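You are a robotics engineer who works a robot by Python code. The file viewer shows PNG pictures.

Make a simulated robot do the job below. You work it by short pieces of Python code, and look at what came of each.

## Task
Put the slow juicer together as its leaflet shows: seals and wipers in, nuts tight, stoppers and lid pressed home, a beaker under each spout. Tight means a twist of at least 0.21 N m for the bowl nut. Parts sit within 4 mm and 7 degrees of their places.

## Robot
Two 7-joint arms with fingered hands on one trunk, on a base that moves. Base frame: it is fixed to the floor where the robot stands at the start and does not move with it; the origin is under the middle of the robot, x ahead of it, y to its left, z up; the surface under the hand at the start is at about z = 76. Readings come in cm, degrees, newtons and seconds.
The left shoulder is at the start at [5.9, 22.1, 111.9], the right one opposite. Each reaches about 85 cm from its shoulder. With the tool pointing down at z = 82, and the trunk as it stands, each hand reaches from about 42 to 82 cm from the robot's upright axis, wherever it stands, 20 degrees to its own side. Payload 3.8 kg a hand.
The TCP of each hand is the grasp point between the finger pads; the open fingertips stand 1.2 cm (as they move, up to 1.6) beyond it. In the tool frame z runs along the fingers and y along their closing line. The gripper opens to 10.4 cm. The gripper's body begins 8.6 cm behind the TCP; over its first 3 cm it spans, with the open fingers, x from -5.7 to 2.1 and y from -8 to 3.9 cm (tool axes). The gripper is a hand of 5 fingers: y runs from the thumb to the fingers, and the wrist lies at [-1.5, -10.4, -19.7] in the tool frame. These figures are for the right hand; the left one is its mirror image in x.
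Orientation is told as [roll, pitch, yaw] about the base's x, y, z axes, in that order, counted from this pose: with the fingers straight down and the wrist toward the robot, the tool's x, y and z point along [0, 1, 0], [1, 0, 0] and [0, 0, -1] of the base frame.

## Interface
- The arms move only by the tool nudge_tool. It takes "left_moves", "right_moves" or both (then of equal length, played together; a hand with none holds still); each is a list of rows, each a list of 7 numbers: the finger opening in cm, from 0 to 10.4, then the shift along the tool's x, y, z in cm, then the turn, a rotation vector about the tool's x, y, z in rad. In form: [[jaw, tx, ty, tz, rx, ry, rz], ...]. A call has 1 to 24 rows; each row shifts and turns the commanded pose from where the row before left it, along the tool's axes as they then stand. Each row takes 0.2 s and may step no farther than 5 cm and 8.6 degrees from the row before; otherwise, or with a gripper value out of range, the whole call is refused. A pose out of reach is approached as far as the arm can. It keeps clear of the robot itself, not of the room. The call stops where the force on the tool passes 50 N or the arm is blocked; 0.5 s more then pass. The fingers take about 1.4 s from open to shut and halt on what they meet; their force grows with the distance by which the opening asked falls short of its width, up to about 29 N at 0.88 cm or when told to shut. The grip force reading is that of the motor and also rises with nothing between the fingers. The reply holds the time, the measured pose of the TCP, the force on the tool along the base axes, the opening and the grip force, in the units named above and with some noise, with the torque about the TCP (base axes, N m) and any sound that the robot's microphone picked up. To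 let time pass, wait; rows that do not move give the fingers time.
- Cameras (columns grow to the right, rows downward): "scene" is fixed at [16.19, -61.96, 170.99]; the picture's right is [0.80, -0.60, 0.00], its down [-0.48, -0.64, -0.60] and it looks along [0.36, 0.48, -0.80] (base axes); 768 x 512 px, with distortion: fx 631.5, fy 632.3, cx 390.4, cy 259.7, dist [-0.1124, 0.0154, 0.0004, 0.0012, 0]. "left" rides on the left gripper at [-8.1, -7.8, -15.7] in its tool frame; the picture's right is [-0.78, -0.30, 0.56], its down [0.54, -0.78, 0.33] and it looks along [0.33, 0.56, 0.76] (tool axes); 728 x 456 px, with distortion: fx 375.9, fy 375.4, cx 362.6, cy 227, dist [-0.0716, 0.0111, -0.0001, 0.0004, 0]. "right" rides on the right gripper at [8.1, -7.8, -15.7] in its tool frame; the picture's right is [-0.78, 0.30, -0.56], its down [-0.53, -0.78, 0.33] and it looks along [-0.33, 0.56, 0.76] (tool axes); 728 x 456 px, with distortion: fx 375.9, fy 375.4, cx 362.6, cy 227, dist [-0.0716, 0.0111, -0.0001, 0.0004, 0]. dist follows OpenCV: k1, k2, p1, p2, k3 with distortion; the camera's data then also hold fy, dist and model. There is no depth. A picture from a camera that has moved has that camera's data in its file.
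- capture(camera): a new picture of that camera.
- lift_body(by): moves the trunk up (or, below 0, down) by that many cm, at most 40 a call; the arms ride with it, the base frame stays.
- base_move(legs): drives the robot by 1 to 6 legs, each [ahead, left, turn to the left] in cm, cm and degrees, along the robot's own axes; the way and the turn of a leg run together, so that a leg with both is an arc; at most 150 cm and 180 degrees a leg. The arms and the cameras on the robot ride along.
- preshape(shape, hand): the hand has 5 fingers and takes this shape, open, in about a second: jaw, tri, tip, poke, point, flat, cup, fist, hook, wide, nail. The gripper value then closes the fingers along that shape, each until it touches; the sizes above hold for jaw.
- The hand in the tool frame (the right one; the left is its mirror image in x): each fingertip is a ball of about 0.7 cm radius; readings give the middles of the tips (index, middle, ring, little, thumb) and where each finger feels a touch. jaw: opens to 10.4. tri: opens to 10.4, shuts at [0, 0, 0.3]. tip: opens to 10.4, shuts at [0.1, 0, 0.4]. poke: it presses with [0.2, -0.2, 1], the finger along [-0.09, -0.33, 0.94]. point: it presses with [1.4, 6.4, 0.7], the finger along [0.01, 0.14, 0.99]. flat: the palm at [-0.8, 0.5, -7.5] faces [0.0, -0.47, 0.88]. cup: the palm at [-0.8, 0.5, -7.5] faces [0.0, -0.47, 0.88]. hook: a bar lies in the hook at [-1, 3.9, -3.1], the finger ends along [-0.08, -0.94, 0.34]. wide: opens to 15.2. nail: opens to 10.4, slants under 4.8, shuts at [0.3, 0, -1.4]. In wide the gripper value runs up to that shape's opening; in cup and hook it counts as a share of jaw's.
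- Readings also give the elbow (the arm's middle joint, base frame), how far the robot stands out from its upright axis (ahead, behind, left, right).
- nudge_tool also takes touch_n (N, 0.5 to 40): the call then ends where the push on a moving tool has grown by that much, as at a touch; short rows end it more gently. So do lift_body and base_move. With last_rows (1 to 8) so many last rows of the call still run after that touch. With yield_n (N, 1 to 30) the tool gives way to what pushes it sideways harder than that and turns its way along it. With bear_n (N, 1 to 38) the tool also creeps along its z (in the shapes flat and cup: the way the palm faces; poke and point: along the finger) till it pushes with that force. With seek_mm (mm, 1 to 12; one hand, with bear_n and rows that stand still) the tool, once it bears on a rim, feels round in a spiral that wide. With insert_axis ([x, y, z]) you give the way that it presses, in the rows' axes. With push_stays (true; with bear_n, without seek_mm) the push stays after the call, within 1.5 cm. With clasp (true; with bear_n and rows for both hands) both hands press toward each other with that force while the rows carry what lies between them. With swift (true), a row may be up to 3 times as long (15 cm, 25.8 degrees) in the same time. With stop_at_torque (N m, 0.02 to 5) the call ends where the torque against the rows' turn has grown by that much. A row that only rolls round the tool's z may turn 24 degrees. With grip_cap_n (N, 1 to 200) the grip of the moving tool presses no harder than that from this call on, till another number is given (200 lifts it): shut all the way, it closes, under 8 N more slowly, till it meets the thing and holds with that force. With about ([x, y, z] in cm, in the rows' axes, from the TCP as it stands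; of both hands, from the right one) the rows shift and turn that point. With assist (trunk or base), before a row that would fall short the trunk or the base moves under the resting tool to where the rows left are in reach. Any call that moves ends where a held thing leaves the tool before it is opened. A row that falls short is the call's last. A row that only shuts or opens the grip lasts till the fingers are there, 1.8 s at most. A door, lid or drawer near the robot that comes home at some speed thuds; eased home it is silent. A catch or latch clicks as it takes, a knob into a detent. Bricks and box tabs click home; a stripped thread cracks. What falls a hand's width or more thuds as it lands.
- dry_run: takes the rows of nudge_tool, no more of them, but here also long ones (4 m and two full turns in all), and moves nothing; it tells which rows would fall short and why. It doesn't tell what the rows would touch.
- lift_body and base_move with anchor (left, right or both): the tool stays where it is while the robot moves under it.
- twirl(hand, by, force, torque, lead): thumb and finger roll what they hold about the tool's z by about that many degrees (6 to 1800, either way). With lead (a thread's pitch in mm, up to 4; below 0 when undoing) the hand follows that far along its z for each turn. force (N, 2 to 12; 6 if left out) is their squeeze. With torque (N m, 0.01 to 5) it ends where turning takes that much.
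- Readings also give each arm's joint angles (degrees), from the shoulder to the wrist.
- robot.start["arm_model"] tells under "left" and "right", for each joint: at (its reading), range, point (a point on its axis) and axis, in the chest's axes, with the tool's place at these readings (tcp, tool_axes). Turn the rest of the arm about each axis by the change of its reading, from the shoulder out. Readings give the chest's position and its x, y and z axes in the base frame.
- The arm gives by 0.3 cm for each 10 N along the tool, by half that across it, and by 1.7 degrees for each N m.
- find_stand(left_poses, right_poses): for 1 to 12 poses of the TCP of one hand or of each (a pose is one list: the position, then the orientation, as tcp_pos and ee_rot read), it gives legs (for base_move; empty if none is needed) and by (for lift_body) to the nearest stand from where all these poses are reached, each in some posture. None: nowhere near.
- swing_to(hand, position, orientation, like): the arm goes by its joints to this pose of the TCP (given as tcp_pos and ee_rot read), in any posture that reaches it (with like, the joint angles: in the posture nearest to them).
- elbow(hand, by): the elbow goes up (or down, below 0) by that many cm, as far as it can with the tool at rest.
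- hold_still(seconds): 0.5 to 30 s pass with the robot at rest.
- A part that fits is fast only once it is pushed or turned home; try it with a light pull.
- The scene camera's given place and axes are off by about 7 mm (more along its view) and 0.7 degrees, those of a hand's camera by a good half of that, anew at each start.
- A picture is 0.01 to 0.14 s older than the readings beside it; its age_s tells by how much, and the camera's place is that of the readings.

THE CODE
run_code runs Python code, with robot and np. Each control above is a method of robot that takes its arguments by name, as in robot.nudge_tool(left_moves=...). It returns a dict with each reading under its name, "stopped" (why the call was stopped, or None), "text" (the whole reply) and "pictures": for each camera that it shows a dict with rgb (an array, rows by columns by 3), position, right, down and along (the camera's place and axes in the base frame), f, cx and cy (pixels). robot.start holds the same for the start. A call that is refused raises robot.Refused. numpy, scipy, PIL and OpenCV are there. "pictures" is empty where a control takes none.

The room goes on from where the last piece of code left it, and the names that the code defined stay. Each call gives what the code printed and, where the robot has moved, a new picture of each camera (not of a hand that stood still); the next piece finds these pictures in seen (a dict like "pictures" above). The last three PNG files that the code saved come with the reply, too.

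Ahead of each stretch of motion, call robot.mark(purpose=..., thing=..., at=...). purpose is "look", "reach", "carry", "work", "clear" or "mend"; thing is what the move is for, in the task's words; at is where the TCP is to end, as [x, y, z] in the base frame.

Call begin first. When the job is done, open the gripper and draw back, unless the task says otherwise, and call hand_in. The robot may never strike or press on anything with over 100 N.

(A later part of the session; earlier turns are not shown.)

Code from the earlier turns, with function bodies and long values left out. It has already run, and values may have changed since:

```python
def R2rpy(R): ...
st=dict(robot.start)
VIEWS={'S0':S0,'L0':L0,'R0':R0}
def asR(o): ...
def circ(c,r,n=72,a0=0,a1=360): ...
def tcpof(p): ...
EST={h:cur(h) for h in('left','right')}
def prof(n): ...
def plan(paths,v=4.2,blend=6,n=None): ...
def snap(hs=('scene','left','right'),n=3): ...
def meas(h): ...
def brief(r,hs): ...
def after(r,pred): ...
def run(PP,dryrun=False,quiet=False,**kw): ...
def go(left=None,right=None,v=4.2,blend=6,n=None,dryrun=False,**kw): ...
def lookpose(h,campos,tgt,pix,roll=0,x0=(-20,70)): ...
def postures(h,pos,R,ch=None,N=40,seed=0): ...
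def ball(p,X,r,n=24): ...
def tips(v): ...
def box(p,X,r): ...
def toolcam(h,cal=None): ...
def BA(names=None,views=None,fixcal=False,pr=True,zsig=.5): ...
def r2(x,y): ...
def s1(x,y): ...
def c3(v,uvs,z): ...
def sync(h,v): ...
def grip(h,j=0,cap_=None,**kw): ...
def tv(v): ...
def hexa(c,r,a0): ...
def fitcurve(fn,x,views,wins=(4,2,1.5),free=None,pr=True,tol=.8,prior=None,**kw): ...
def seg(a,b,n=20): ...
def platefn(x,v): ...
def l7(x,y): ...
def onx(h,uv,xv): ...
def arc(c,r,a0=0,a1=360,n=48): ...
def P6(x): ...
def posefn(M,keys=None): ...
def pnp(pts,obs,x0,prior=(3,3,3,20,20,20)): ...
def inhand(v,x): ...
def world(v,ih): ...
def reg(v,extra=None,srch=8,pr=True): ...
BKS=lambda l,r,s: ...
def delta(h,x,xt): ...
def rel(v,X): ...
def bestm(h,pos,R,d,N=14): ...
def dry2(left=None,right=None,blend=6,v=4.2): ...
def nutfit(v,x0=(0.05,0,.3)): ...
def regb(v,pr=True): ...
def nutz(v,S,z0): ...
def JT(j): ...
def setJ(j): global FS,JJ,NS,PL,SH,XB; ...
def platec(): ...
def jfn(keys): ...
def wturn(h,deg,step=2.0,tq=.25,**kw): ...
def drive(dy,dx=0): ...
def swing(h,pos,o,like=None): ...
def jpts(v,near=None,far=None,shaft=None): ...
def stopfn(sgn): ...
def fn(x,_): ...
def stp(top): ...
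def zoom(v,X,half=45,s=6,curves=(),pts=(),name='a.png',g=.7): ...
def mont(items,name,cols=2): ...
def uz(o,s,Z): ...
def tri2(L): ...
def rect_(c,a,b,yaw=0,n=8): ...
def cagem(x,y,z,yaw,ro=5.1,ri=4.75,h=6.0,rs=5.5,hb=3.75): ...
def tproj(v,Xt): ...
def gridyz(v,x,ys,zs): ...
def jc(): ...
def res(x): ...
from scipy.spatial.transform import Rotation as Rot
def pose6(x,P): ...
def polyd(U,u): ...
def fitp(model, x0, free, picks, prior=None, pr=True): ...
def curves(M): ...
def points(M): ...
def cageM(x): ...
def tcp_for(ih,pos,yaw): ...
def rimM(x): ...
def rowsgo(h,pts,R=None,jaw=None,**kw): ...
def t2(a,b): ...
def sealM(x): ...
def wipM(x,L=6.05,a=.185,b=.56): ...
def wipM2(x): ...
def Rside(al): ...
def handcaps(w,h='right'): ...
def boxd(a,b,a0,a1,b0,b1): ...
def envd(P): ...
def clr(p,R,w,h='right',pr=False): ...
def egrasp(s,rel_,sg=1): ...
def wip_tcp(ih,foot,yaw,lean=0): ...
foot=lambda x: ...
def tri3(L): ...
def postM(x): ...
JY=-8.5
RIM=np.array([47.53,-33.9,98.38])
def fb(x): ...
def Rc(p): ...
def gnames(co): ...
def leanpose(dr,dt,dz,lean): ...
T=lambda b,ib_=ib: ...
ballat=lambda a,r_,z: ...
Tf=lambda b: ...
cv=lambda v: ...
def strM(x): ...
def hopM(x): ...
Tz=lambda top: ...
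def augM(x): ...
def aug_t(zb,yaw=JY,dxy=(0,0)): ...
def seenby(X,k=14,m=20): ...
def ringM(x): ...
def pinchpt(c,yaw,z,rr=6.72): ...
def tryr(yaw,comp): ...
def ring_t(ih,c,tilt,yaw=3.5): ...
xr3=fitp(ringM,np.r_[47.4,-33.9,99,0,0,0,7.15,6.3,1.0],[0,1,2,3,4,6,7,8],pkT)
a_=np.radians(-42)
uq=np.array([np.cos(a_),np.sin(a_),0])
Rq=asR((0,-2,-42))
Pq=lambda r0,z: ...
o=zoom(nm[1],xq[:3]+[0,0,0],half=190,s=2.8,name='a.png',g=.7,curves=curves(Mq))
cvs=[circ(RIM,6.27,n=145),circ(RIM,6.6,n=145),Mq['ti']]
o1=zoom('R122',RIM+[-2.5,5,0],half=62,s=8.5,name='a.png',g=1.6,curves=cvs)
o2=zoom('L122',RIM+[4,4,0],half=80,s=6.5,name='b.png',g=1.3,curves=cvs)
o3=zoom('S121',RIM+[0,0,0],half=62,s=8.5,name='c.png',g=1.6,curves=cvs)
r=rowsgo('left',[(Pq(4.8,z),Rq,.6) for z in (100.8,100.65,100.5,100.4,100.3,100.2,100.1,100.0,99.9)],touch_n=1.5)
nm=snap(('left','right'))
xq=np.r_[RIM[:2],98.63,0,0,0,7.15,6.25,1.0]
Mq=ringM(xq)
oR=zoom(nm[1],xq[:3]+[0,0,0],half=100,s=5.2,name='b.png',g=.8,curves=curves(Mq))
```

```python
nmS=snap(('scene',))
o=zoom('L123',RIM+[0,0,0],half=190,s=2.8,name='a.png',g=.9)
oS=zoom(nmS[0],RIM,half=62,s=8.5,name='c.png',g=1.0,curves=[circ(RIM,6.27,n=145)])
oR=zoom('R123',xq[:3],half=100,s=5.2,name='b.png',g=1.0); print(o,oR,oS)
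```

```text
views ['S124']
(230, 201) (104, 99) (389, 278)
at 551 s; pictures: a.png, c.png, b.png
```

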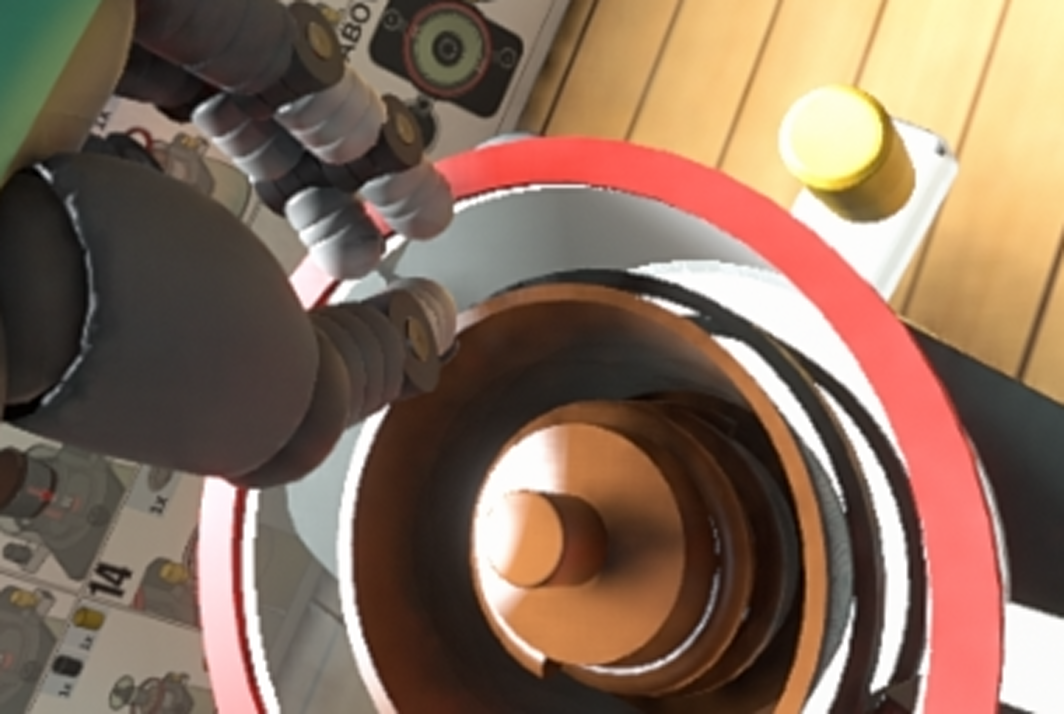

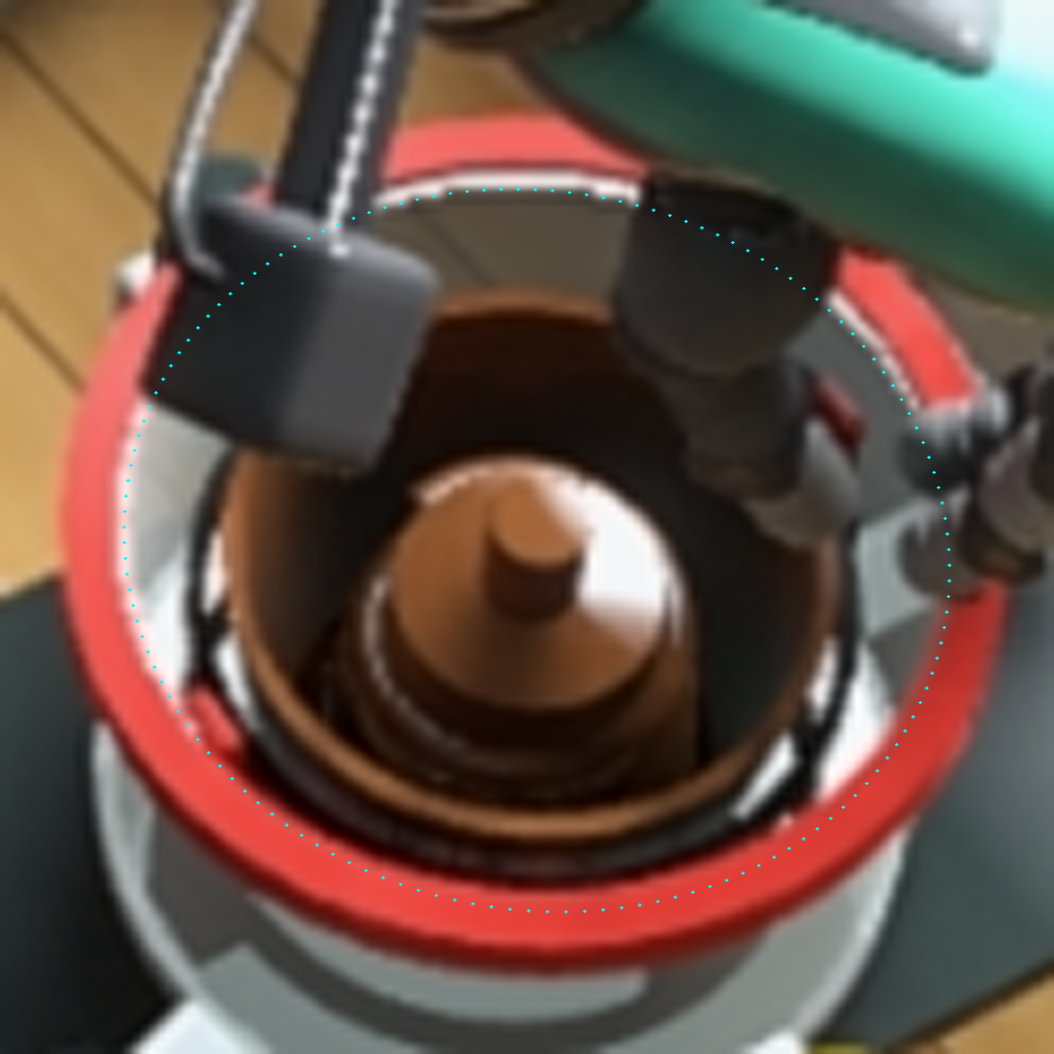

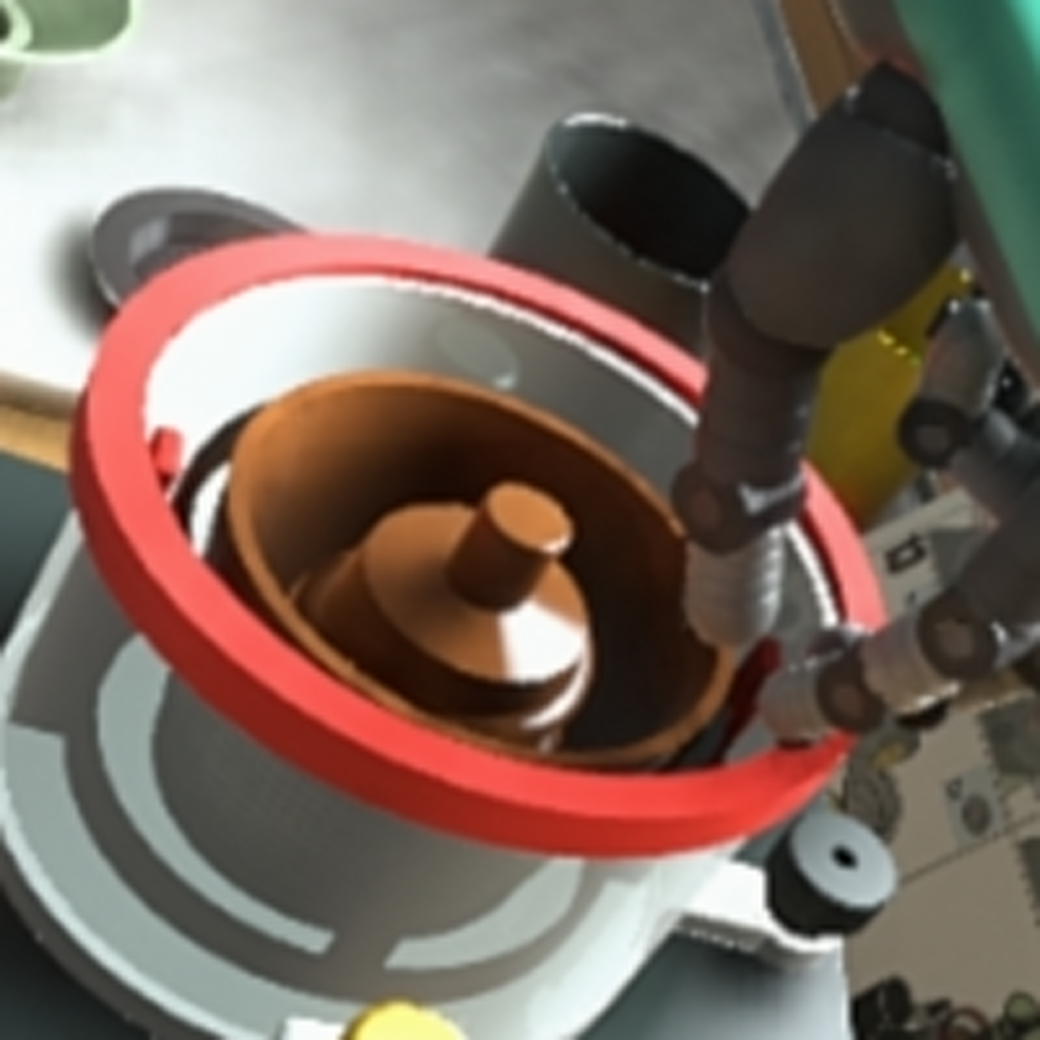

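```python
pkU=[('L123',o,2.8,dict(to=[(460,153),(560,135),(680,155),(800,220),(900,315),(975,460),(1002,620),(203,490),(198,590),(222,700)],ti=[(470,195),(560,182),(670,205),(780,265),(870,375),(922,510),(932,640),(238,500),(237,600),(260,700)])),
     ('R123',oR,5.2,dict(to=[(85,400),(115,315),(200,252),(330,233),(480,253),(620,315),(700,365),(810,465),(870,560),(130,550),(250,680),(400,765),(600,818),(760,795)],ti=[(142,410),(180,330),(280,278),(380,272),(520,300),(650,362),(810,515),(840,600),(190,545),(300,655),(450,735),(600,772),(740,757)],bo=[(72,470),(115,610),(220,715),(400,810),(600,857),(740,835)])),
     ('S124',oS,8.5,dict(to=[(62,520),(85,385),(400,130),(520,112),(900,270),(960,360)],ti=[(112,520),(135,410),(400,180),(520,162),(850,295),(915,390),(880,740),(720,855),(540,885),(350,845),(190,715)],bo=[(540,970),(330,925),(720,935)]))]
xr4=fitp(ringM,xr3,[0,1,2,3,4],pkU)
Mq=ringM(xr4); n_=Rot.from_euler('xyz',xr4[3:6],degrees=True).as_matrix()[:,2]
print('normal',n_,'tilt',np.degrees(np.arccos(n_[2])),'high side dir',np.degrees(np.arctan2(-n_[1],-n_[0])),'top z range',Mq['to'][:,2].min(),Mq['to'][:,2].max(),'bottom',Mq['bo'][:,2].min(),Mq['bo'][:,2].max(), 'bottom centre',pose6(xr4,[0,0,-xr4[8]]))
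print(st['left_fingertips'],EST['left'][0])
```

```text
fit [ 47.37 -33.82  99.08  -1.67  -2.7    0.     7.15   6.25   1.  ] rms 0.77 max 2.22
normal [-0.05  0.03  1.  ] tilt 3.1719249039889874 high side dir -31.694659338463467 top z range 98.67960425898558 99.4709869999703 bottom 97.6803310695181 98.47171381050282 bottom centre [ 47.42 -33.85  98.08]
[[-0.87, 1.02, 0.51], [0.87, 1.0, 0.4], [2.54, -0.63, -5.54], [3.63, -0.77, -6.2], [-0.02, -1.05, 0.27]] [ 51.08 -37.16 100.59]
at 551 s; pictures: none, as the robot has not moved
```

```python
p0,R0=EST['left']; a2=np.radians(-32); u2=np.array([np.cos(a2),np.sin(a2),0])
r=rowsgo('left',[p0+u2*du+[0,0,dz] for du,dz in ((-.12,-.1),(-.08,-.2),(0,-.25),(.08,-.28),(.16,-.32),(.24,-.38),(.3,-.45),(.34,-.55))],touch_n=3)
nm=snap(('left','right'))
for v in nm: reg(v)
Mq=ringM(xq)
oR=zoom(nm[1],xq[:3]+[0,0,0],half=100,s=5.2,name='b.png',g=.9,curves=curves(Mq)); print(oR)
```

```text
left tcp [51.29, -37.5, 100.25] [0.2, -2.0, -42.0] F [0.4, 0.5, 1.0] T [0.0, 0.03, 0.02] open 0.77 grip 0.1 q [104.2, -18.6, -86.1, 54.5, 71.2, -62.1, 35.9] est [ 51.37 -37.38 100.11] [  0.25  -1.97 -41.96]
  > left joints allow a turn about the tool's z of: [40.0, -20.0]
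  > stops so far: 1
views ['L125', 'R125']
L125 n 9 med 0.06 [ 0.12 -0.    0.02  0.04  0.11 -0.05]
R125 n 25 med 0.17 [-0.04 -0.06  0.04  0.02 -0.02  0.02]
(104, 99)
at 553 s; pictures: scene, left, b.png
```

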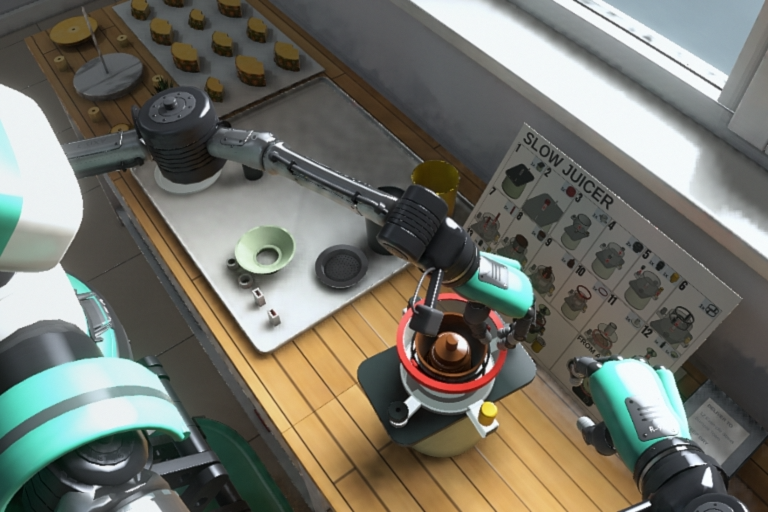

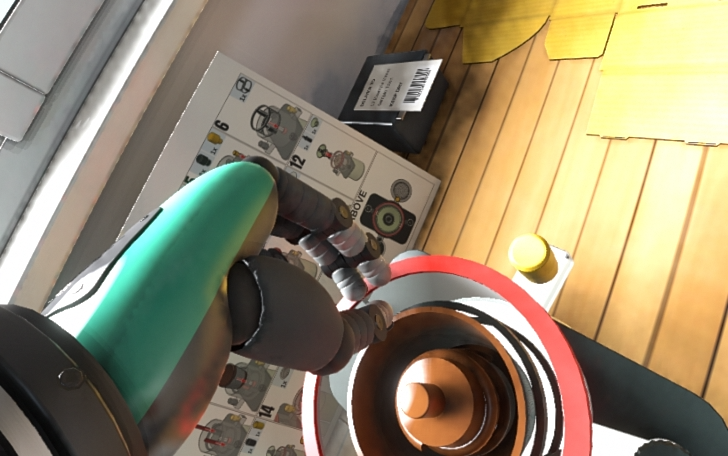

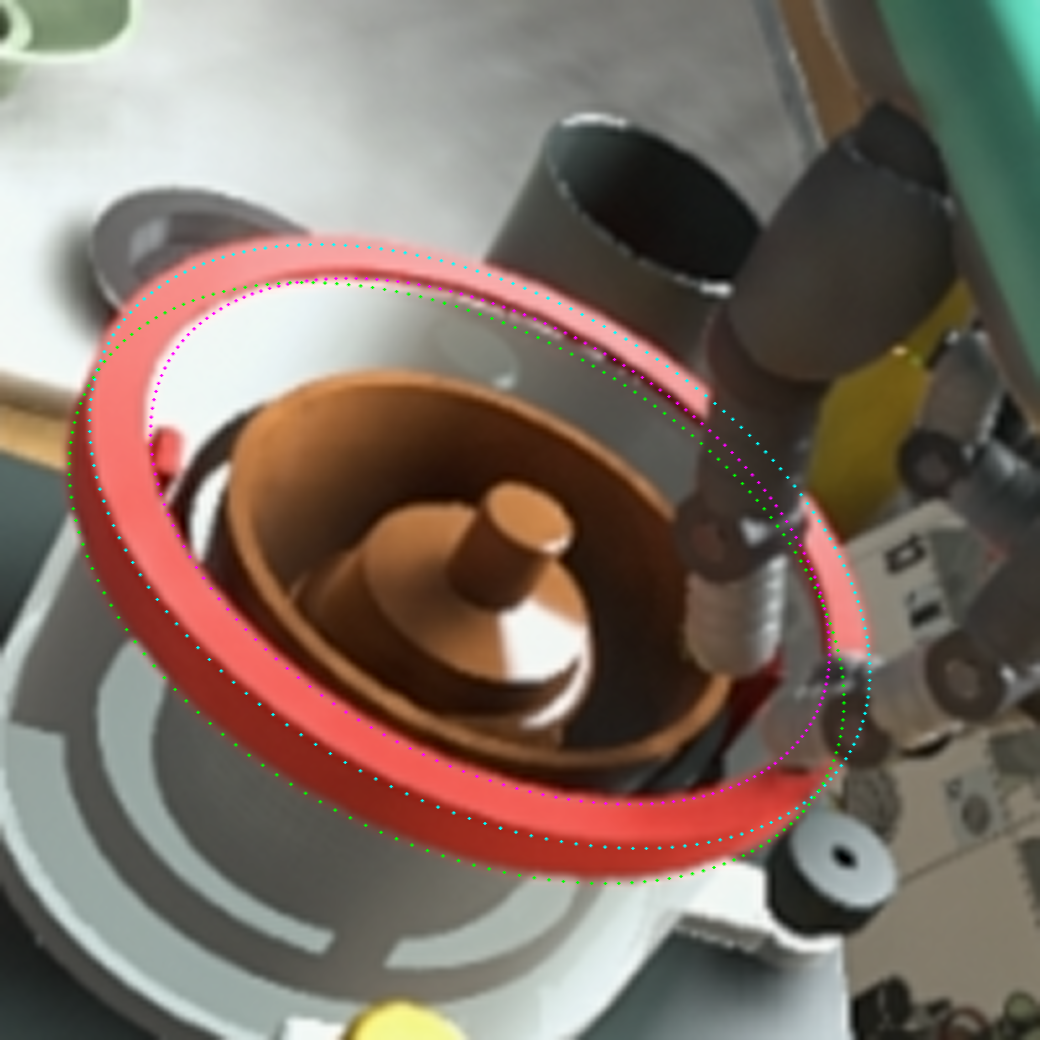

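```python
LD=np.array([39,38.5,78])
o1=zoom('S110',LD+[0,0,2],half=48,s=11,name='a.png',g=.8)
o2=zoom('R68',LD+[0,0,2],half=45,s=11,name='b.png',g=.9)
o3=zoom('R31',LD+[0,0,2],half=70,s=7,name='c.png',g=.9); print(o1,o2,o3)
```

```text
(133, 111) (57, 377) (0, -58)
at 553 s; pictures: a.png, b.png, c.png
```

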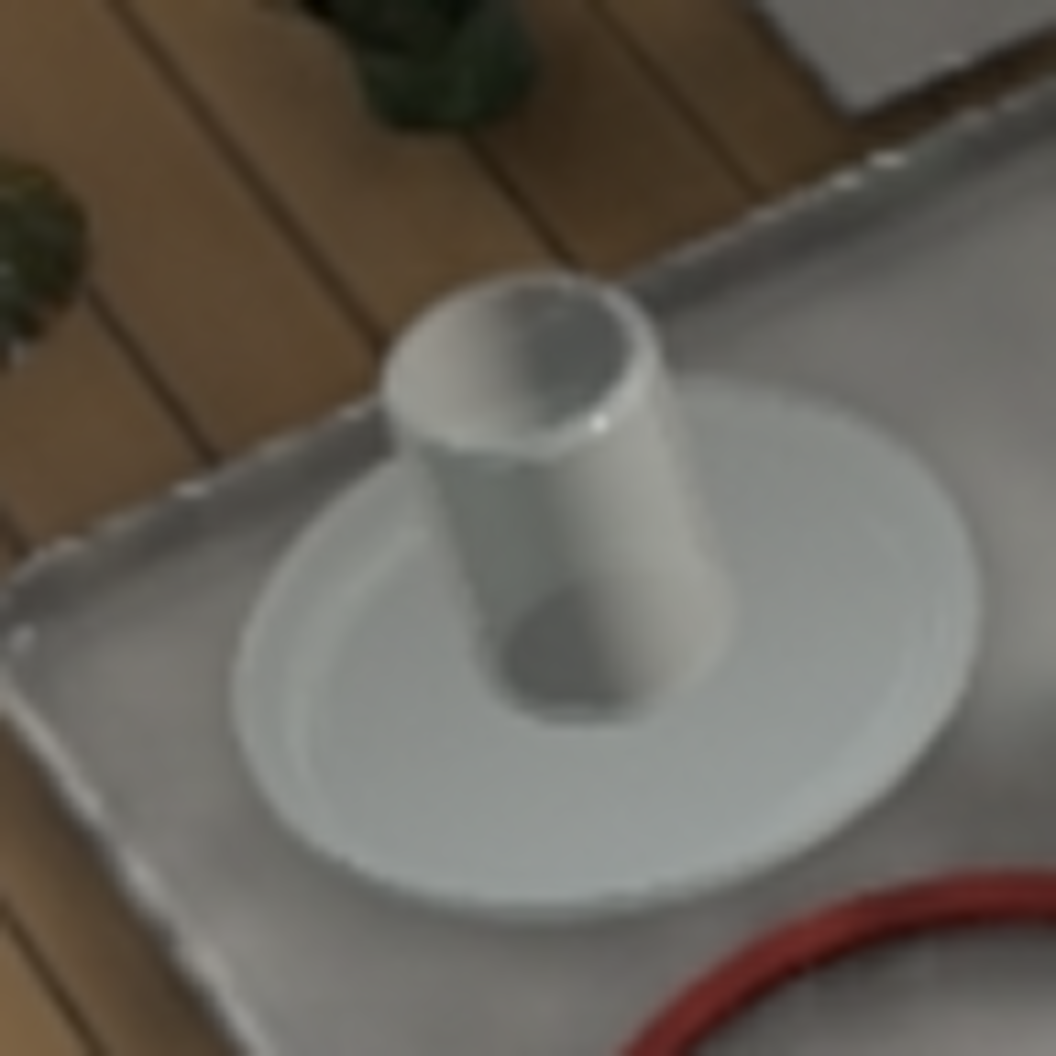

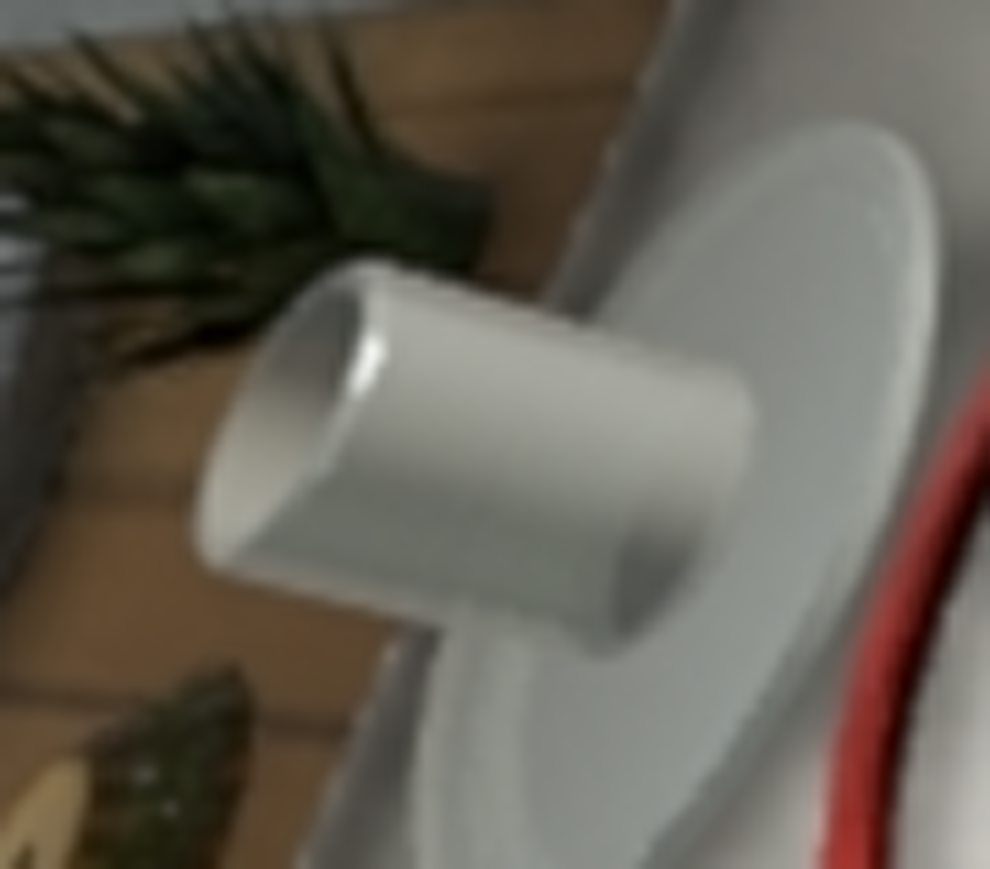

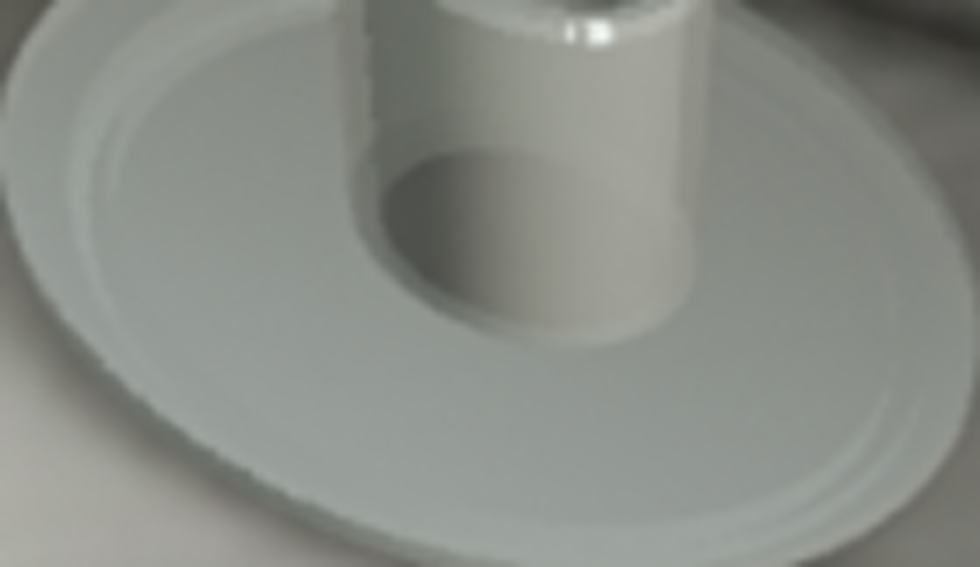

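```python
def lidM(x):
    rc_,ri,hc,rd,td,rs,hs=x[6:13]; z=lambda k:np.array([0,0,k])
    M=dict(to=circ(z(0),rc_),ti=circ(z(0),ri),cb=circ(z(-hc),rc_),dt=circ(z(-hc),rd,n=145),db=circ(z(-hc-td),rd,n=145),sb=circ(z(-hc-td-hs),rs,n=145))
    return {k:pose6(x,m) for k,m in M.items()}
pkV=[('S110',o1,11,dict(to=[(383,390),(440,305),(550,270),(640,305),(662,350)],ti=[(450,430),(530,438),(600,405),(635,350),(600,297)],cb=[(480,670),(530,715),(600,722),(700,680),(738,610)],dt=[(232,700),(270,580),(350,490),(720,375),(860,410),(960,510),(982,600)],db=[(540,915),(380,885),(750,870),(900,760)])),
     ('R68',o2,11,dict(to=[(195,530),(240,385),(310,290),(370,262)],cb=[(755,420),(730,520),(670,610),(605,657)],dt=[(850,120),(760,155),(650,260),(410,760),(430,660)],db=[(940,250),(900,470),(800,660),(650,850)])),
     ('L15',(0,0),2,dict(dt=[(800,885),(880,790),(1010,742),(1150,775),(1270,880)]))]
xl=fitp(lidM,[39,38.5,84,0,0,0,2.3,2.0,6.5,7.0,.3,6.15,.8],[0,1,2,6,7,8,9],pkV)
LT=xl[:3].copy(); p0,R0=EST['left']
for yw in (-20,-35,-50):
    print(yw); dry2(left=[(p0+[-.5,1,3],R0,2),(np.array([45,5,102]),yw,6),(LT+[0,-2,10],yw,7),(LT+[0,0,2.5],yw,7),(LT+[0,0,-2],yw,7)],blend=4)
zoom('S110',LD+[0,0,2],half=48,s=8,name='a.png',g=.8,curves=curves(lidM(xl)))
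```

```text
fit [39.47 37.84 84.47  0.    0.    0.    2.47  2.09  6.84  6.92  0.3   6.15  0.8 ] rms 0.92 max 4.53
-20
23 ['every row is in reach']
-35
23 ['every row is in reach']
-50
23 ['every row is in reach']
at 553 s; pictures: scene, a.png
```

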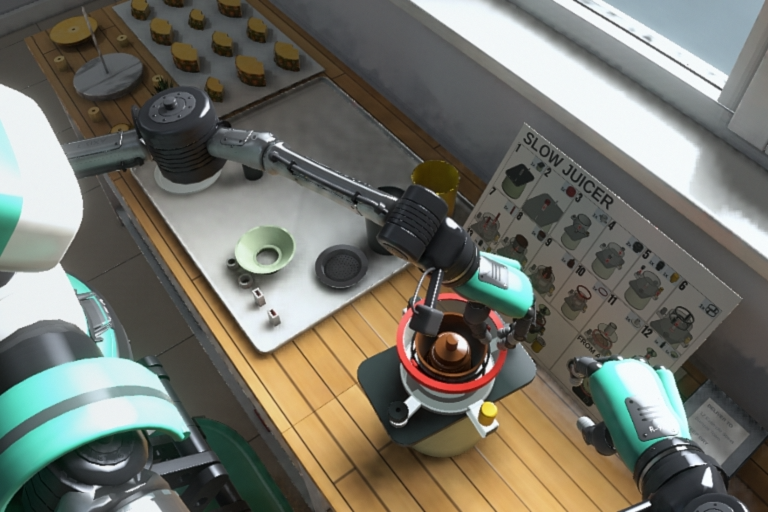

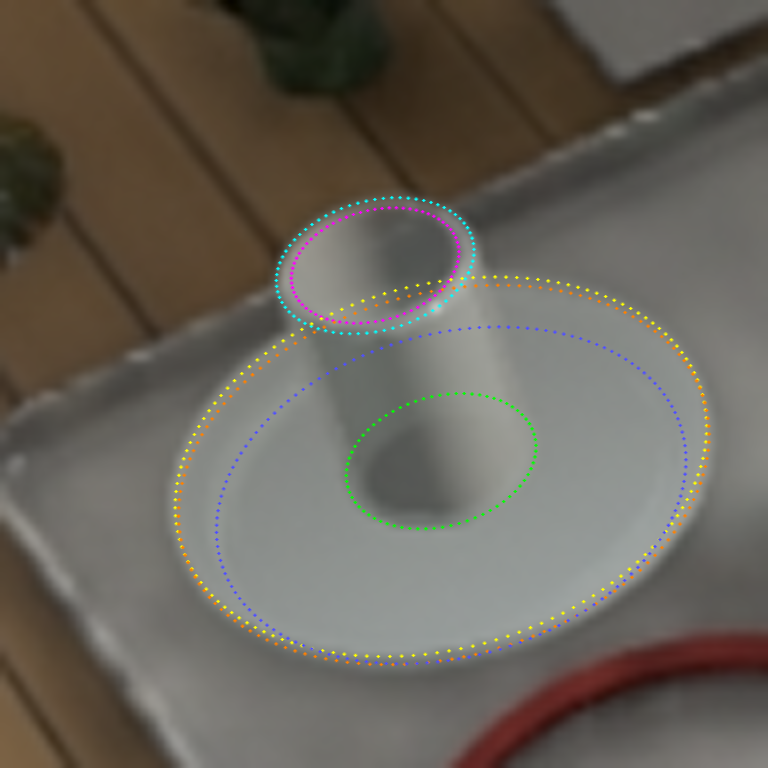

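```python
p0,R0=EST['left']
robot.mark(purpose='reach',thing='lid',at=(LT+[0,0,-1.7]).round(1).tolist())
wp=[(p0+[-.3,.3,2.5],R0,1.5),(p0+[-2,6,4],-38,4),(np.array([44,8,101]),-33,7),(LT+[0,-2,10],-30,7),(LT+[0,0,2.6],-30,7)]
r=go(left=wp,blend=4); print(r['left_fingertips'])
nm=snap(('scene','left'))
o=zoom(nm[1],LT+[0,0,-4],half=165,s=3.2,name='a.png',g=.9,curves=curves(lidM(xl))); print(o)
```

```text
left tcp [39.7, 37.75, 86.97] [-0.2, 0.3, -30.4] F [0.2, -0.8, 0.7] T [-0.03, 0.0, -0.02] open 6.83 grip 0.1 q [96.8, 107.2, -99.9, 108.8, 109.6, -48.0, -39.2] est [39.58 37.82 87.05] [ -0.08   0.11 -30.11]
  > left joints allow a turn about the tool's z of: [150.0, -180.0]
  > stops so far: 1
[[-0.88, 4.19, 0.46], [0.76, 4.3, 0.41], [2.54, -0.63, -5.54], [3.63, -0.77, -6.2], [0.0, -4.3, 0.27]]
views ['S126', 'L126']
(262, 153)
at 558 s; pictures: scene, left, a.png
```

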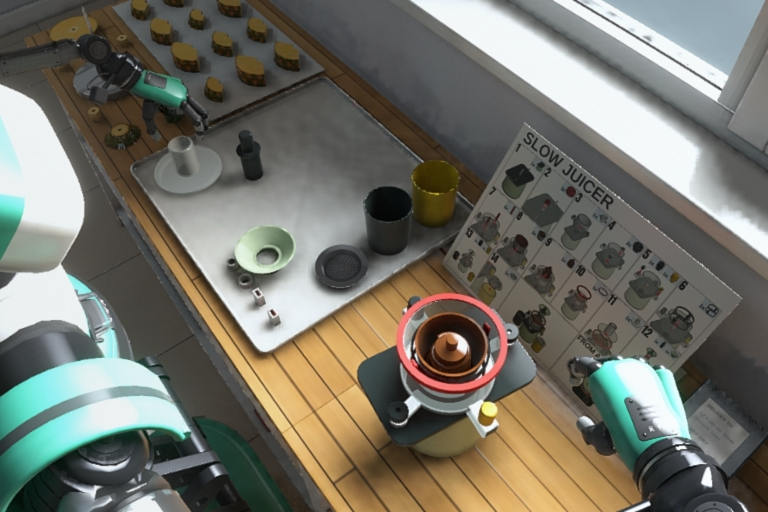

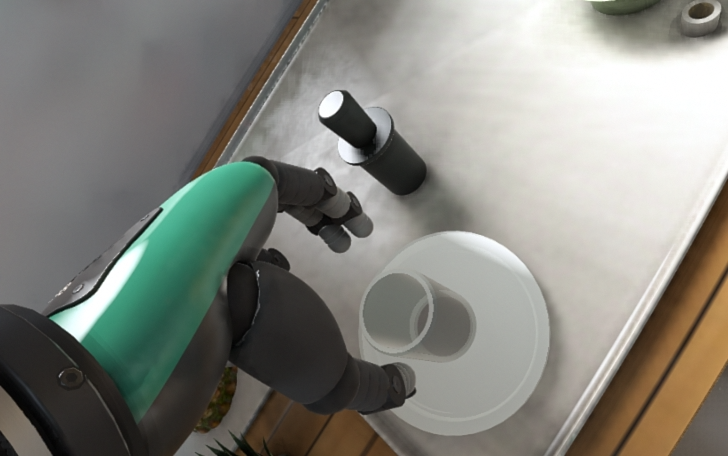

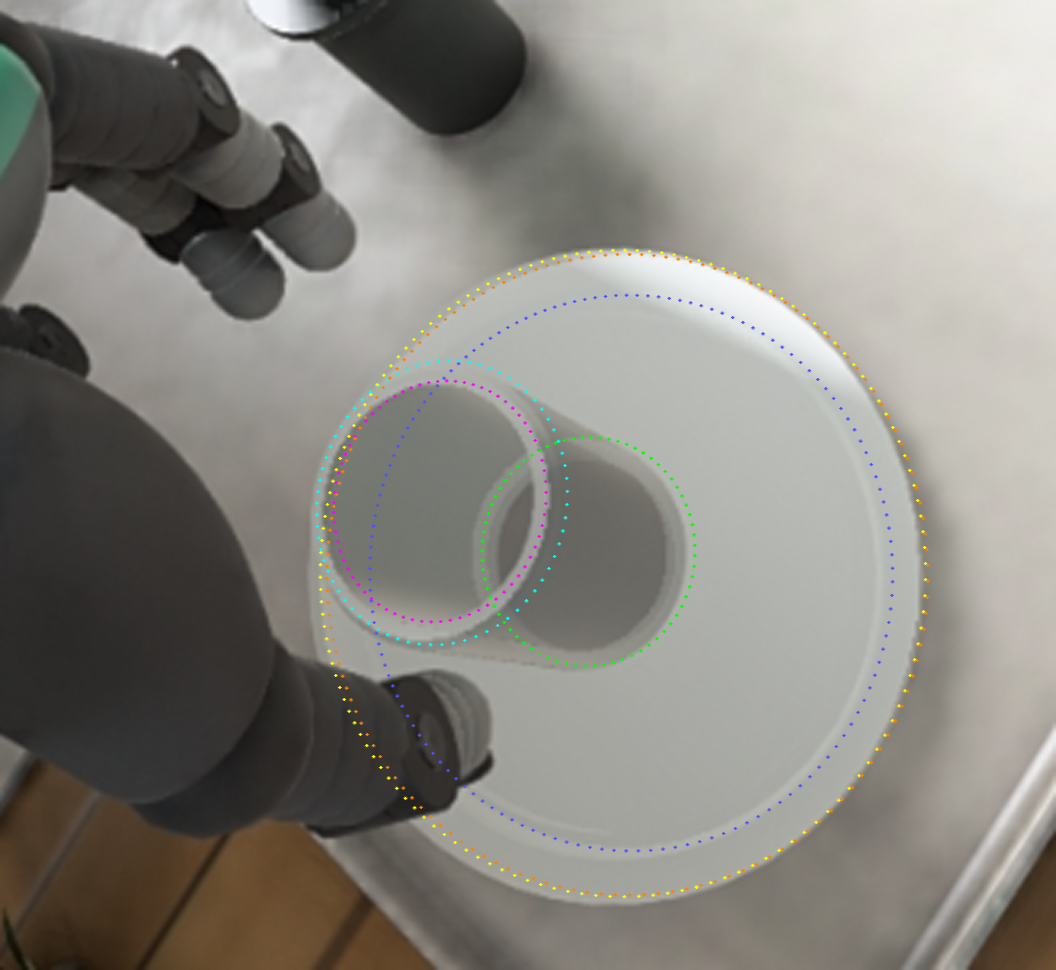

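```python
pkW=('L126',o,3.2,dict(ti=[(328,520),(360,420),(440,383),(500,405),(532,490),(505,575),(425,623),(360,595)],to=[(312,510),(420,650),(350,620)],cb=[(688,550),(660,630),(580,670),(660,470)],dt=[(308,580),(320,660),(420,345),(520,268),(620,247),(750,280),(860,380),(620,905),(480,870),(780,860)],db=[(923,560),(900,700)]))
xl2=fitp(lidM,xl,[0,1,2,6,7,8,9],[pkW]+pkV[:2])
xl3=fitp(lidM,xl2,[0,1,2],[pkW],prior={2:(xl2[2],.1)})
LT=rel('L126',xl3[:3]); Rg=asR(-30); Tg=LT-Rg@np.array([0,.06,0])+[0,0,-1.9]; print(Tg)
r=rowsgo('left',[(Tg+[0,0,z],-30,j) for z,j in ((3.6,7),(2.3,6.8),(1.1,6.4),(.3,6.2),(0,6.2))],touch_n=4)
if not r['stopped']:
    r=grip('left',0,16)
    p0,R0=EST['left']
    robot.mark(purpose='carry',thing='lid',at=[47.5,-33.9,104])
    r=rowsgo('left',[p0+[0,0,z] for z in (.2,.7,1.5,2.2)]); print(r['left_fingertips'])
    nm=snap(('scene','left'))
    p_,R_=tcpof(VIEWS[nm[1]]); xq=np.r_[p_+R_@np.array([0,.06,-1.9]),0,0,0,xl2[6:]]
    o=zoom(nm[1],xq[:3]+[0,0,-4],half=165,s=3.2,name='a.png',g=.9,curves=curves(lidM(xq))); print(o)
```

```text
fit [39.6  37.98 84.42  0.    0.    0.    2.51  2.08  6.84  7.04  0.3   6.15  0.8 ] rms 0.83 max 4.45
fit [39.61 37.97 84.46  0.    0.    0.    2.51  2.08  6.84  7.04  0.3   6.15  0.8 ] rms 1.13 max 4.73
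[39.27 38.02 82.56]
left tcp [39.44, 37.97, 82.44] [-0.2, 0.3, -30.4] F [0.7, -0.3, 0.4] T [0.0, 0.01, -0.02] open 6.17 grip 0.0 q [96.4, 105.6, -106.8, 106.5, 111.2, -41.5, -43.8] est [39.33 38.02 82.53] [ -0.08   0.09 -30.13]
  > left joints allow a turn about the tool's z of: [150.0, -180.0]
  > stops so far: 1
left tcp [39.43, 38.0, 82.43] [-0.2, 0.3, -30.4] F [-0.3, 1.0, 0.2] T [0.0, 0.0, 0.01] open 4.32 grip 16.1 q [96.4, 105.6, -106.8, 106.5, 111.2, -41.5, -43.8] est [39.37 38.04 82.5 ] [ -0.13   0.15 -30.21]
  > left_mean force: [0.02, 0.06, 0.05]
  > left_touch: [[-0.86, 2.49, 0.36], [0.69, 2.28, 0.37], -, -, [0.02, -2.57, 0.28]]
  > right_mean force: [0.21, 0.04, -0.3]
  > left joints allow a turn about the tool's z of: [150.0, -180.0]
  > stops so far: 1
[[-0.94, 2.95, 0.39], [0.75, 2.83, 0.4], [2.54, -0.74, -5.75], [3.59, -0.77, -6.44], [-0.02, -3.04, 0.32]]
left tcp [39.59, 38.17, 84.7] [-0.2, 0.3, -30.4] F [0.0, -0.4, -0.8] T [0.02, -0.02, -0.02] open 4.1 grip 15.6 q [96.8, 106.9, -103.4, 107.7, 110.5, -45.0, -41.9] est [39.42 38.07 84.69] [ -0.18   0.21 -30.25]
  > left_touch: [[-0.62, 2.33, 0.42], [0.77, 2.33, 0.44], -, -, [0.04, -2.53, 0.27]]
  > left joints allow a turn about the tool's z of: [150.0, -180.0]
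  > stops so far: 1
[[-0.82, 2.79, 0.38], [0.84, 2.72, 0.46], [2.51, -0.52, -6.43], [3.73, -0.62, -7.01], [-0.02, -3.04, 0.32]]
views ['S127', 'L127']
(222, 136)
at 563 s; pictures: scene, left, a.png
```

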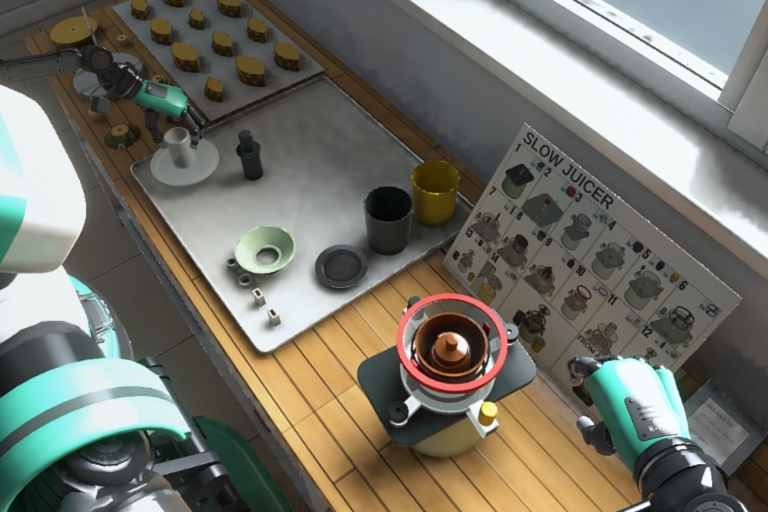

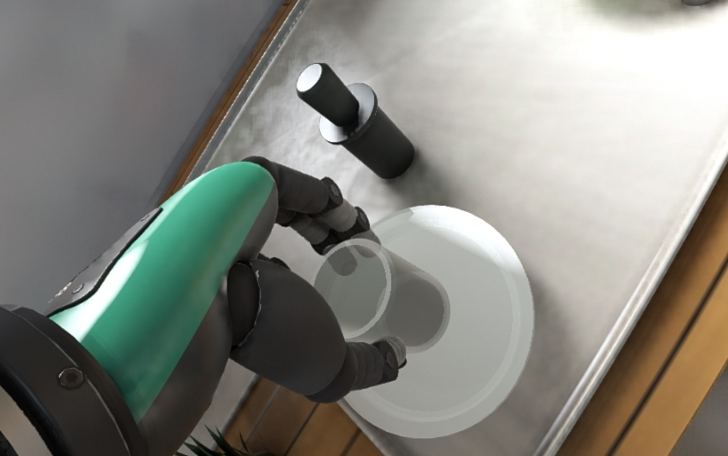

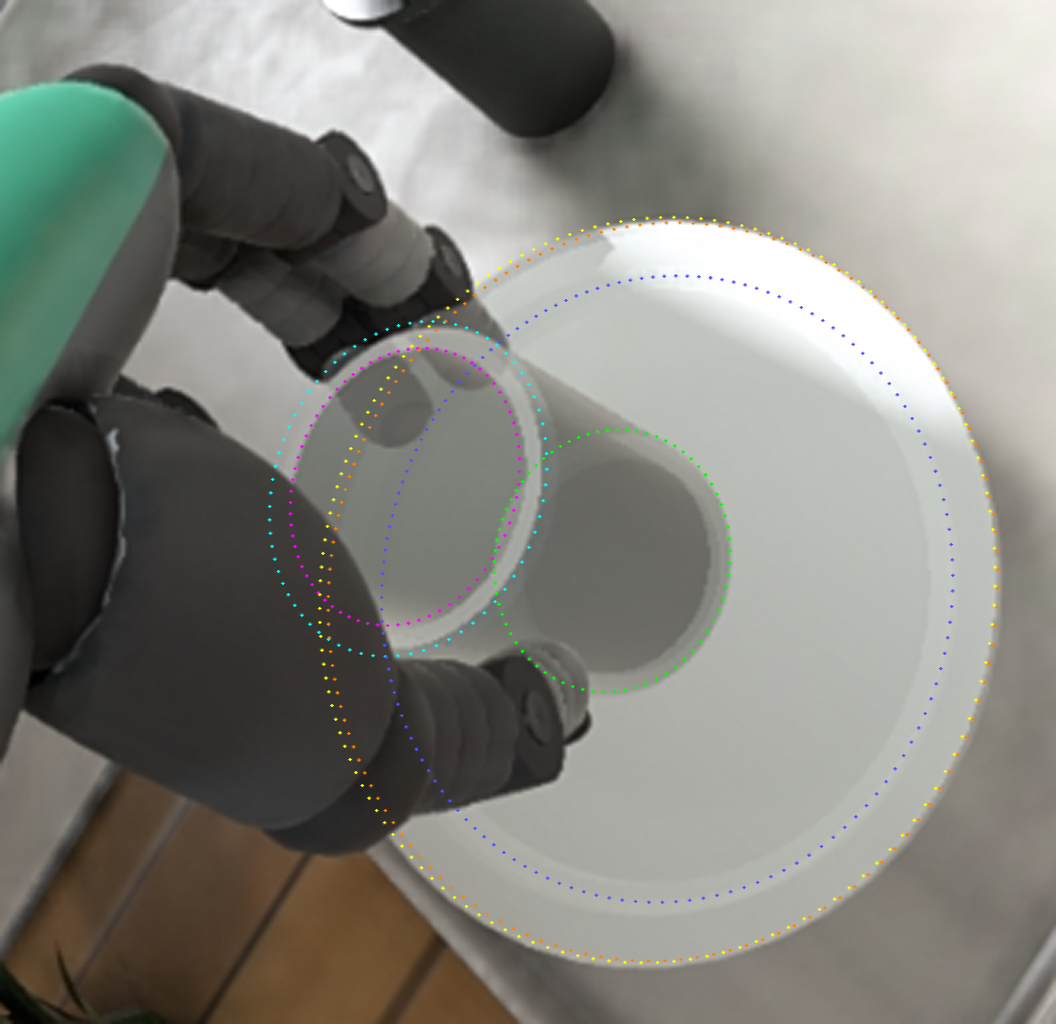

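```python
IHl=inhand('L127',np.r_[xq[:3]+[-.03,.03,0],0,0,0])
Tp,Rp=tcp_for(IHl,np.r_[RIM[:2],108.0],JY); print(Tp,R2rpy(Rp))
p0,R0=EST['left']
wp=[(p0+[0,-.5,12],R0),(np.array([44,5,106]),-34),(Tp+[-.3,5,1.8],Rp),(Tp,Rp)]
dry2(left=wp,blend=5)
r=go(left=wp,blend=5,v=4.0,grip_cap_n=13); print(r['left_fingertips'])
nm=snap()
for v in nm[1:]: reg(v)
xq=np.r_[world(nm[1],IHl),xl2[6:]]; print(xq[:6])
Mq=lidM(xq); xrF=np.r_[RIM[:2],98.72,0,0,0,7.15,6.25,1.0]; MR=ringM(xrF)
o=zoom(nm[1],xq[:3]+[0,0,-5],half=150,s=3.5,name='a.png',g=1.2,curves=curves(Mq)+[MR['to']]); print(o)
oR=zoom(nm[2],xq[:3]+[0,0,-6],half=115,s=4.6,name='b.png',g=1.2,curves=curves(Mq)+[MR['to']]); print(oR)
```

```text
[ 47.49 -33.9  106.1 ] [ -0.33   0.33 -38.77]
23 ['every row is in reach']
left tcp [47.72, -33.76, 106.05] [-0.5, 0.3, -38.6] F [-0.6, 0.5, -1.0] T [0.0, -0.02, 0.0] open 4.16 grip 13.2 q [113.3, -10.5, -85.5, 69.0, 77.8, -69.5, 45.5] est [ 47.58 -33.89 106.1 ] [ -0.38   0.29 -38.69]
  > left_touch: [[-0.69, 2.32, 0.37], [0.7, 2.29, 0.38], -, -, [0.06, -2.42, 0.29]]
  > left joints allow a turn about the tool's z of: [60.0, -40.0]
  > stops so far: 1
[[-0.84, 2.73, 0.39], [0.84, 2.72, 0.46], [2.5, -0.37, -6.45], [3.76, -0.64, -7.09], [0.13, -3.0, 0.31]]
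views ['S128', 'L128', 'R128']
L128 n 7 med 0.17 [ 0.11  0.08 -0.04 -0.08  0.12  0.04]
R128 n 30 med 0.13 [-0.04 -0.06  0.08  0.01 -0.01  0.02]
[ 47.66 -33.95 107.97  -0.16   0.01  -8.27]
(246, 155)
(106, 60)
at 568 s; pictures: scene, left, a.png, b.png
```

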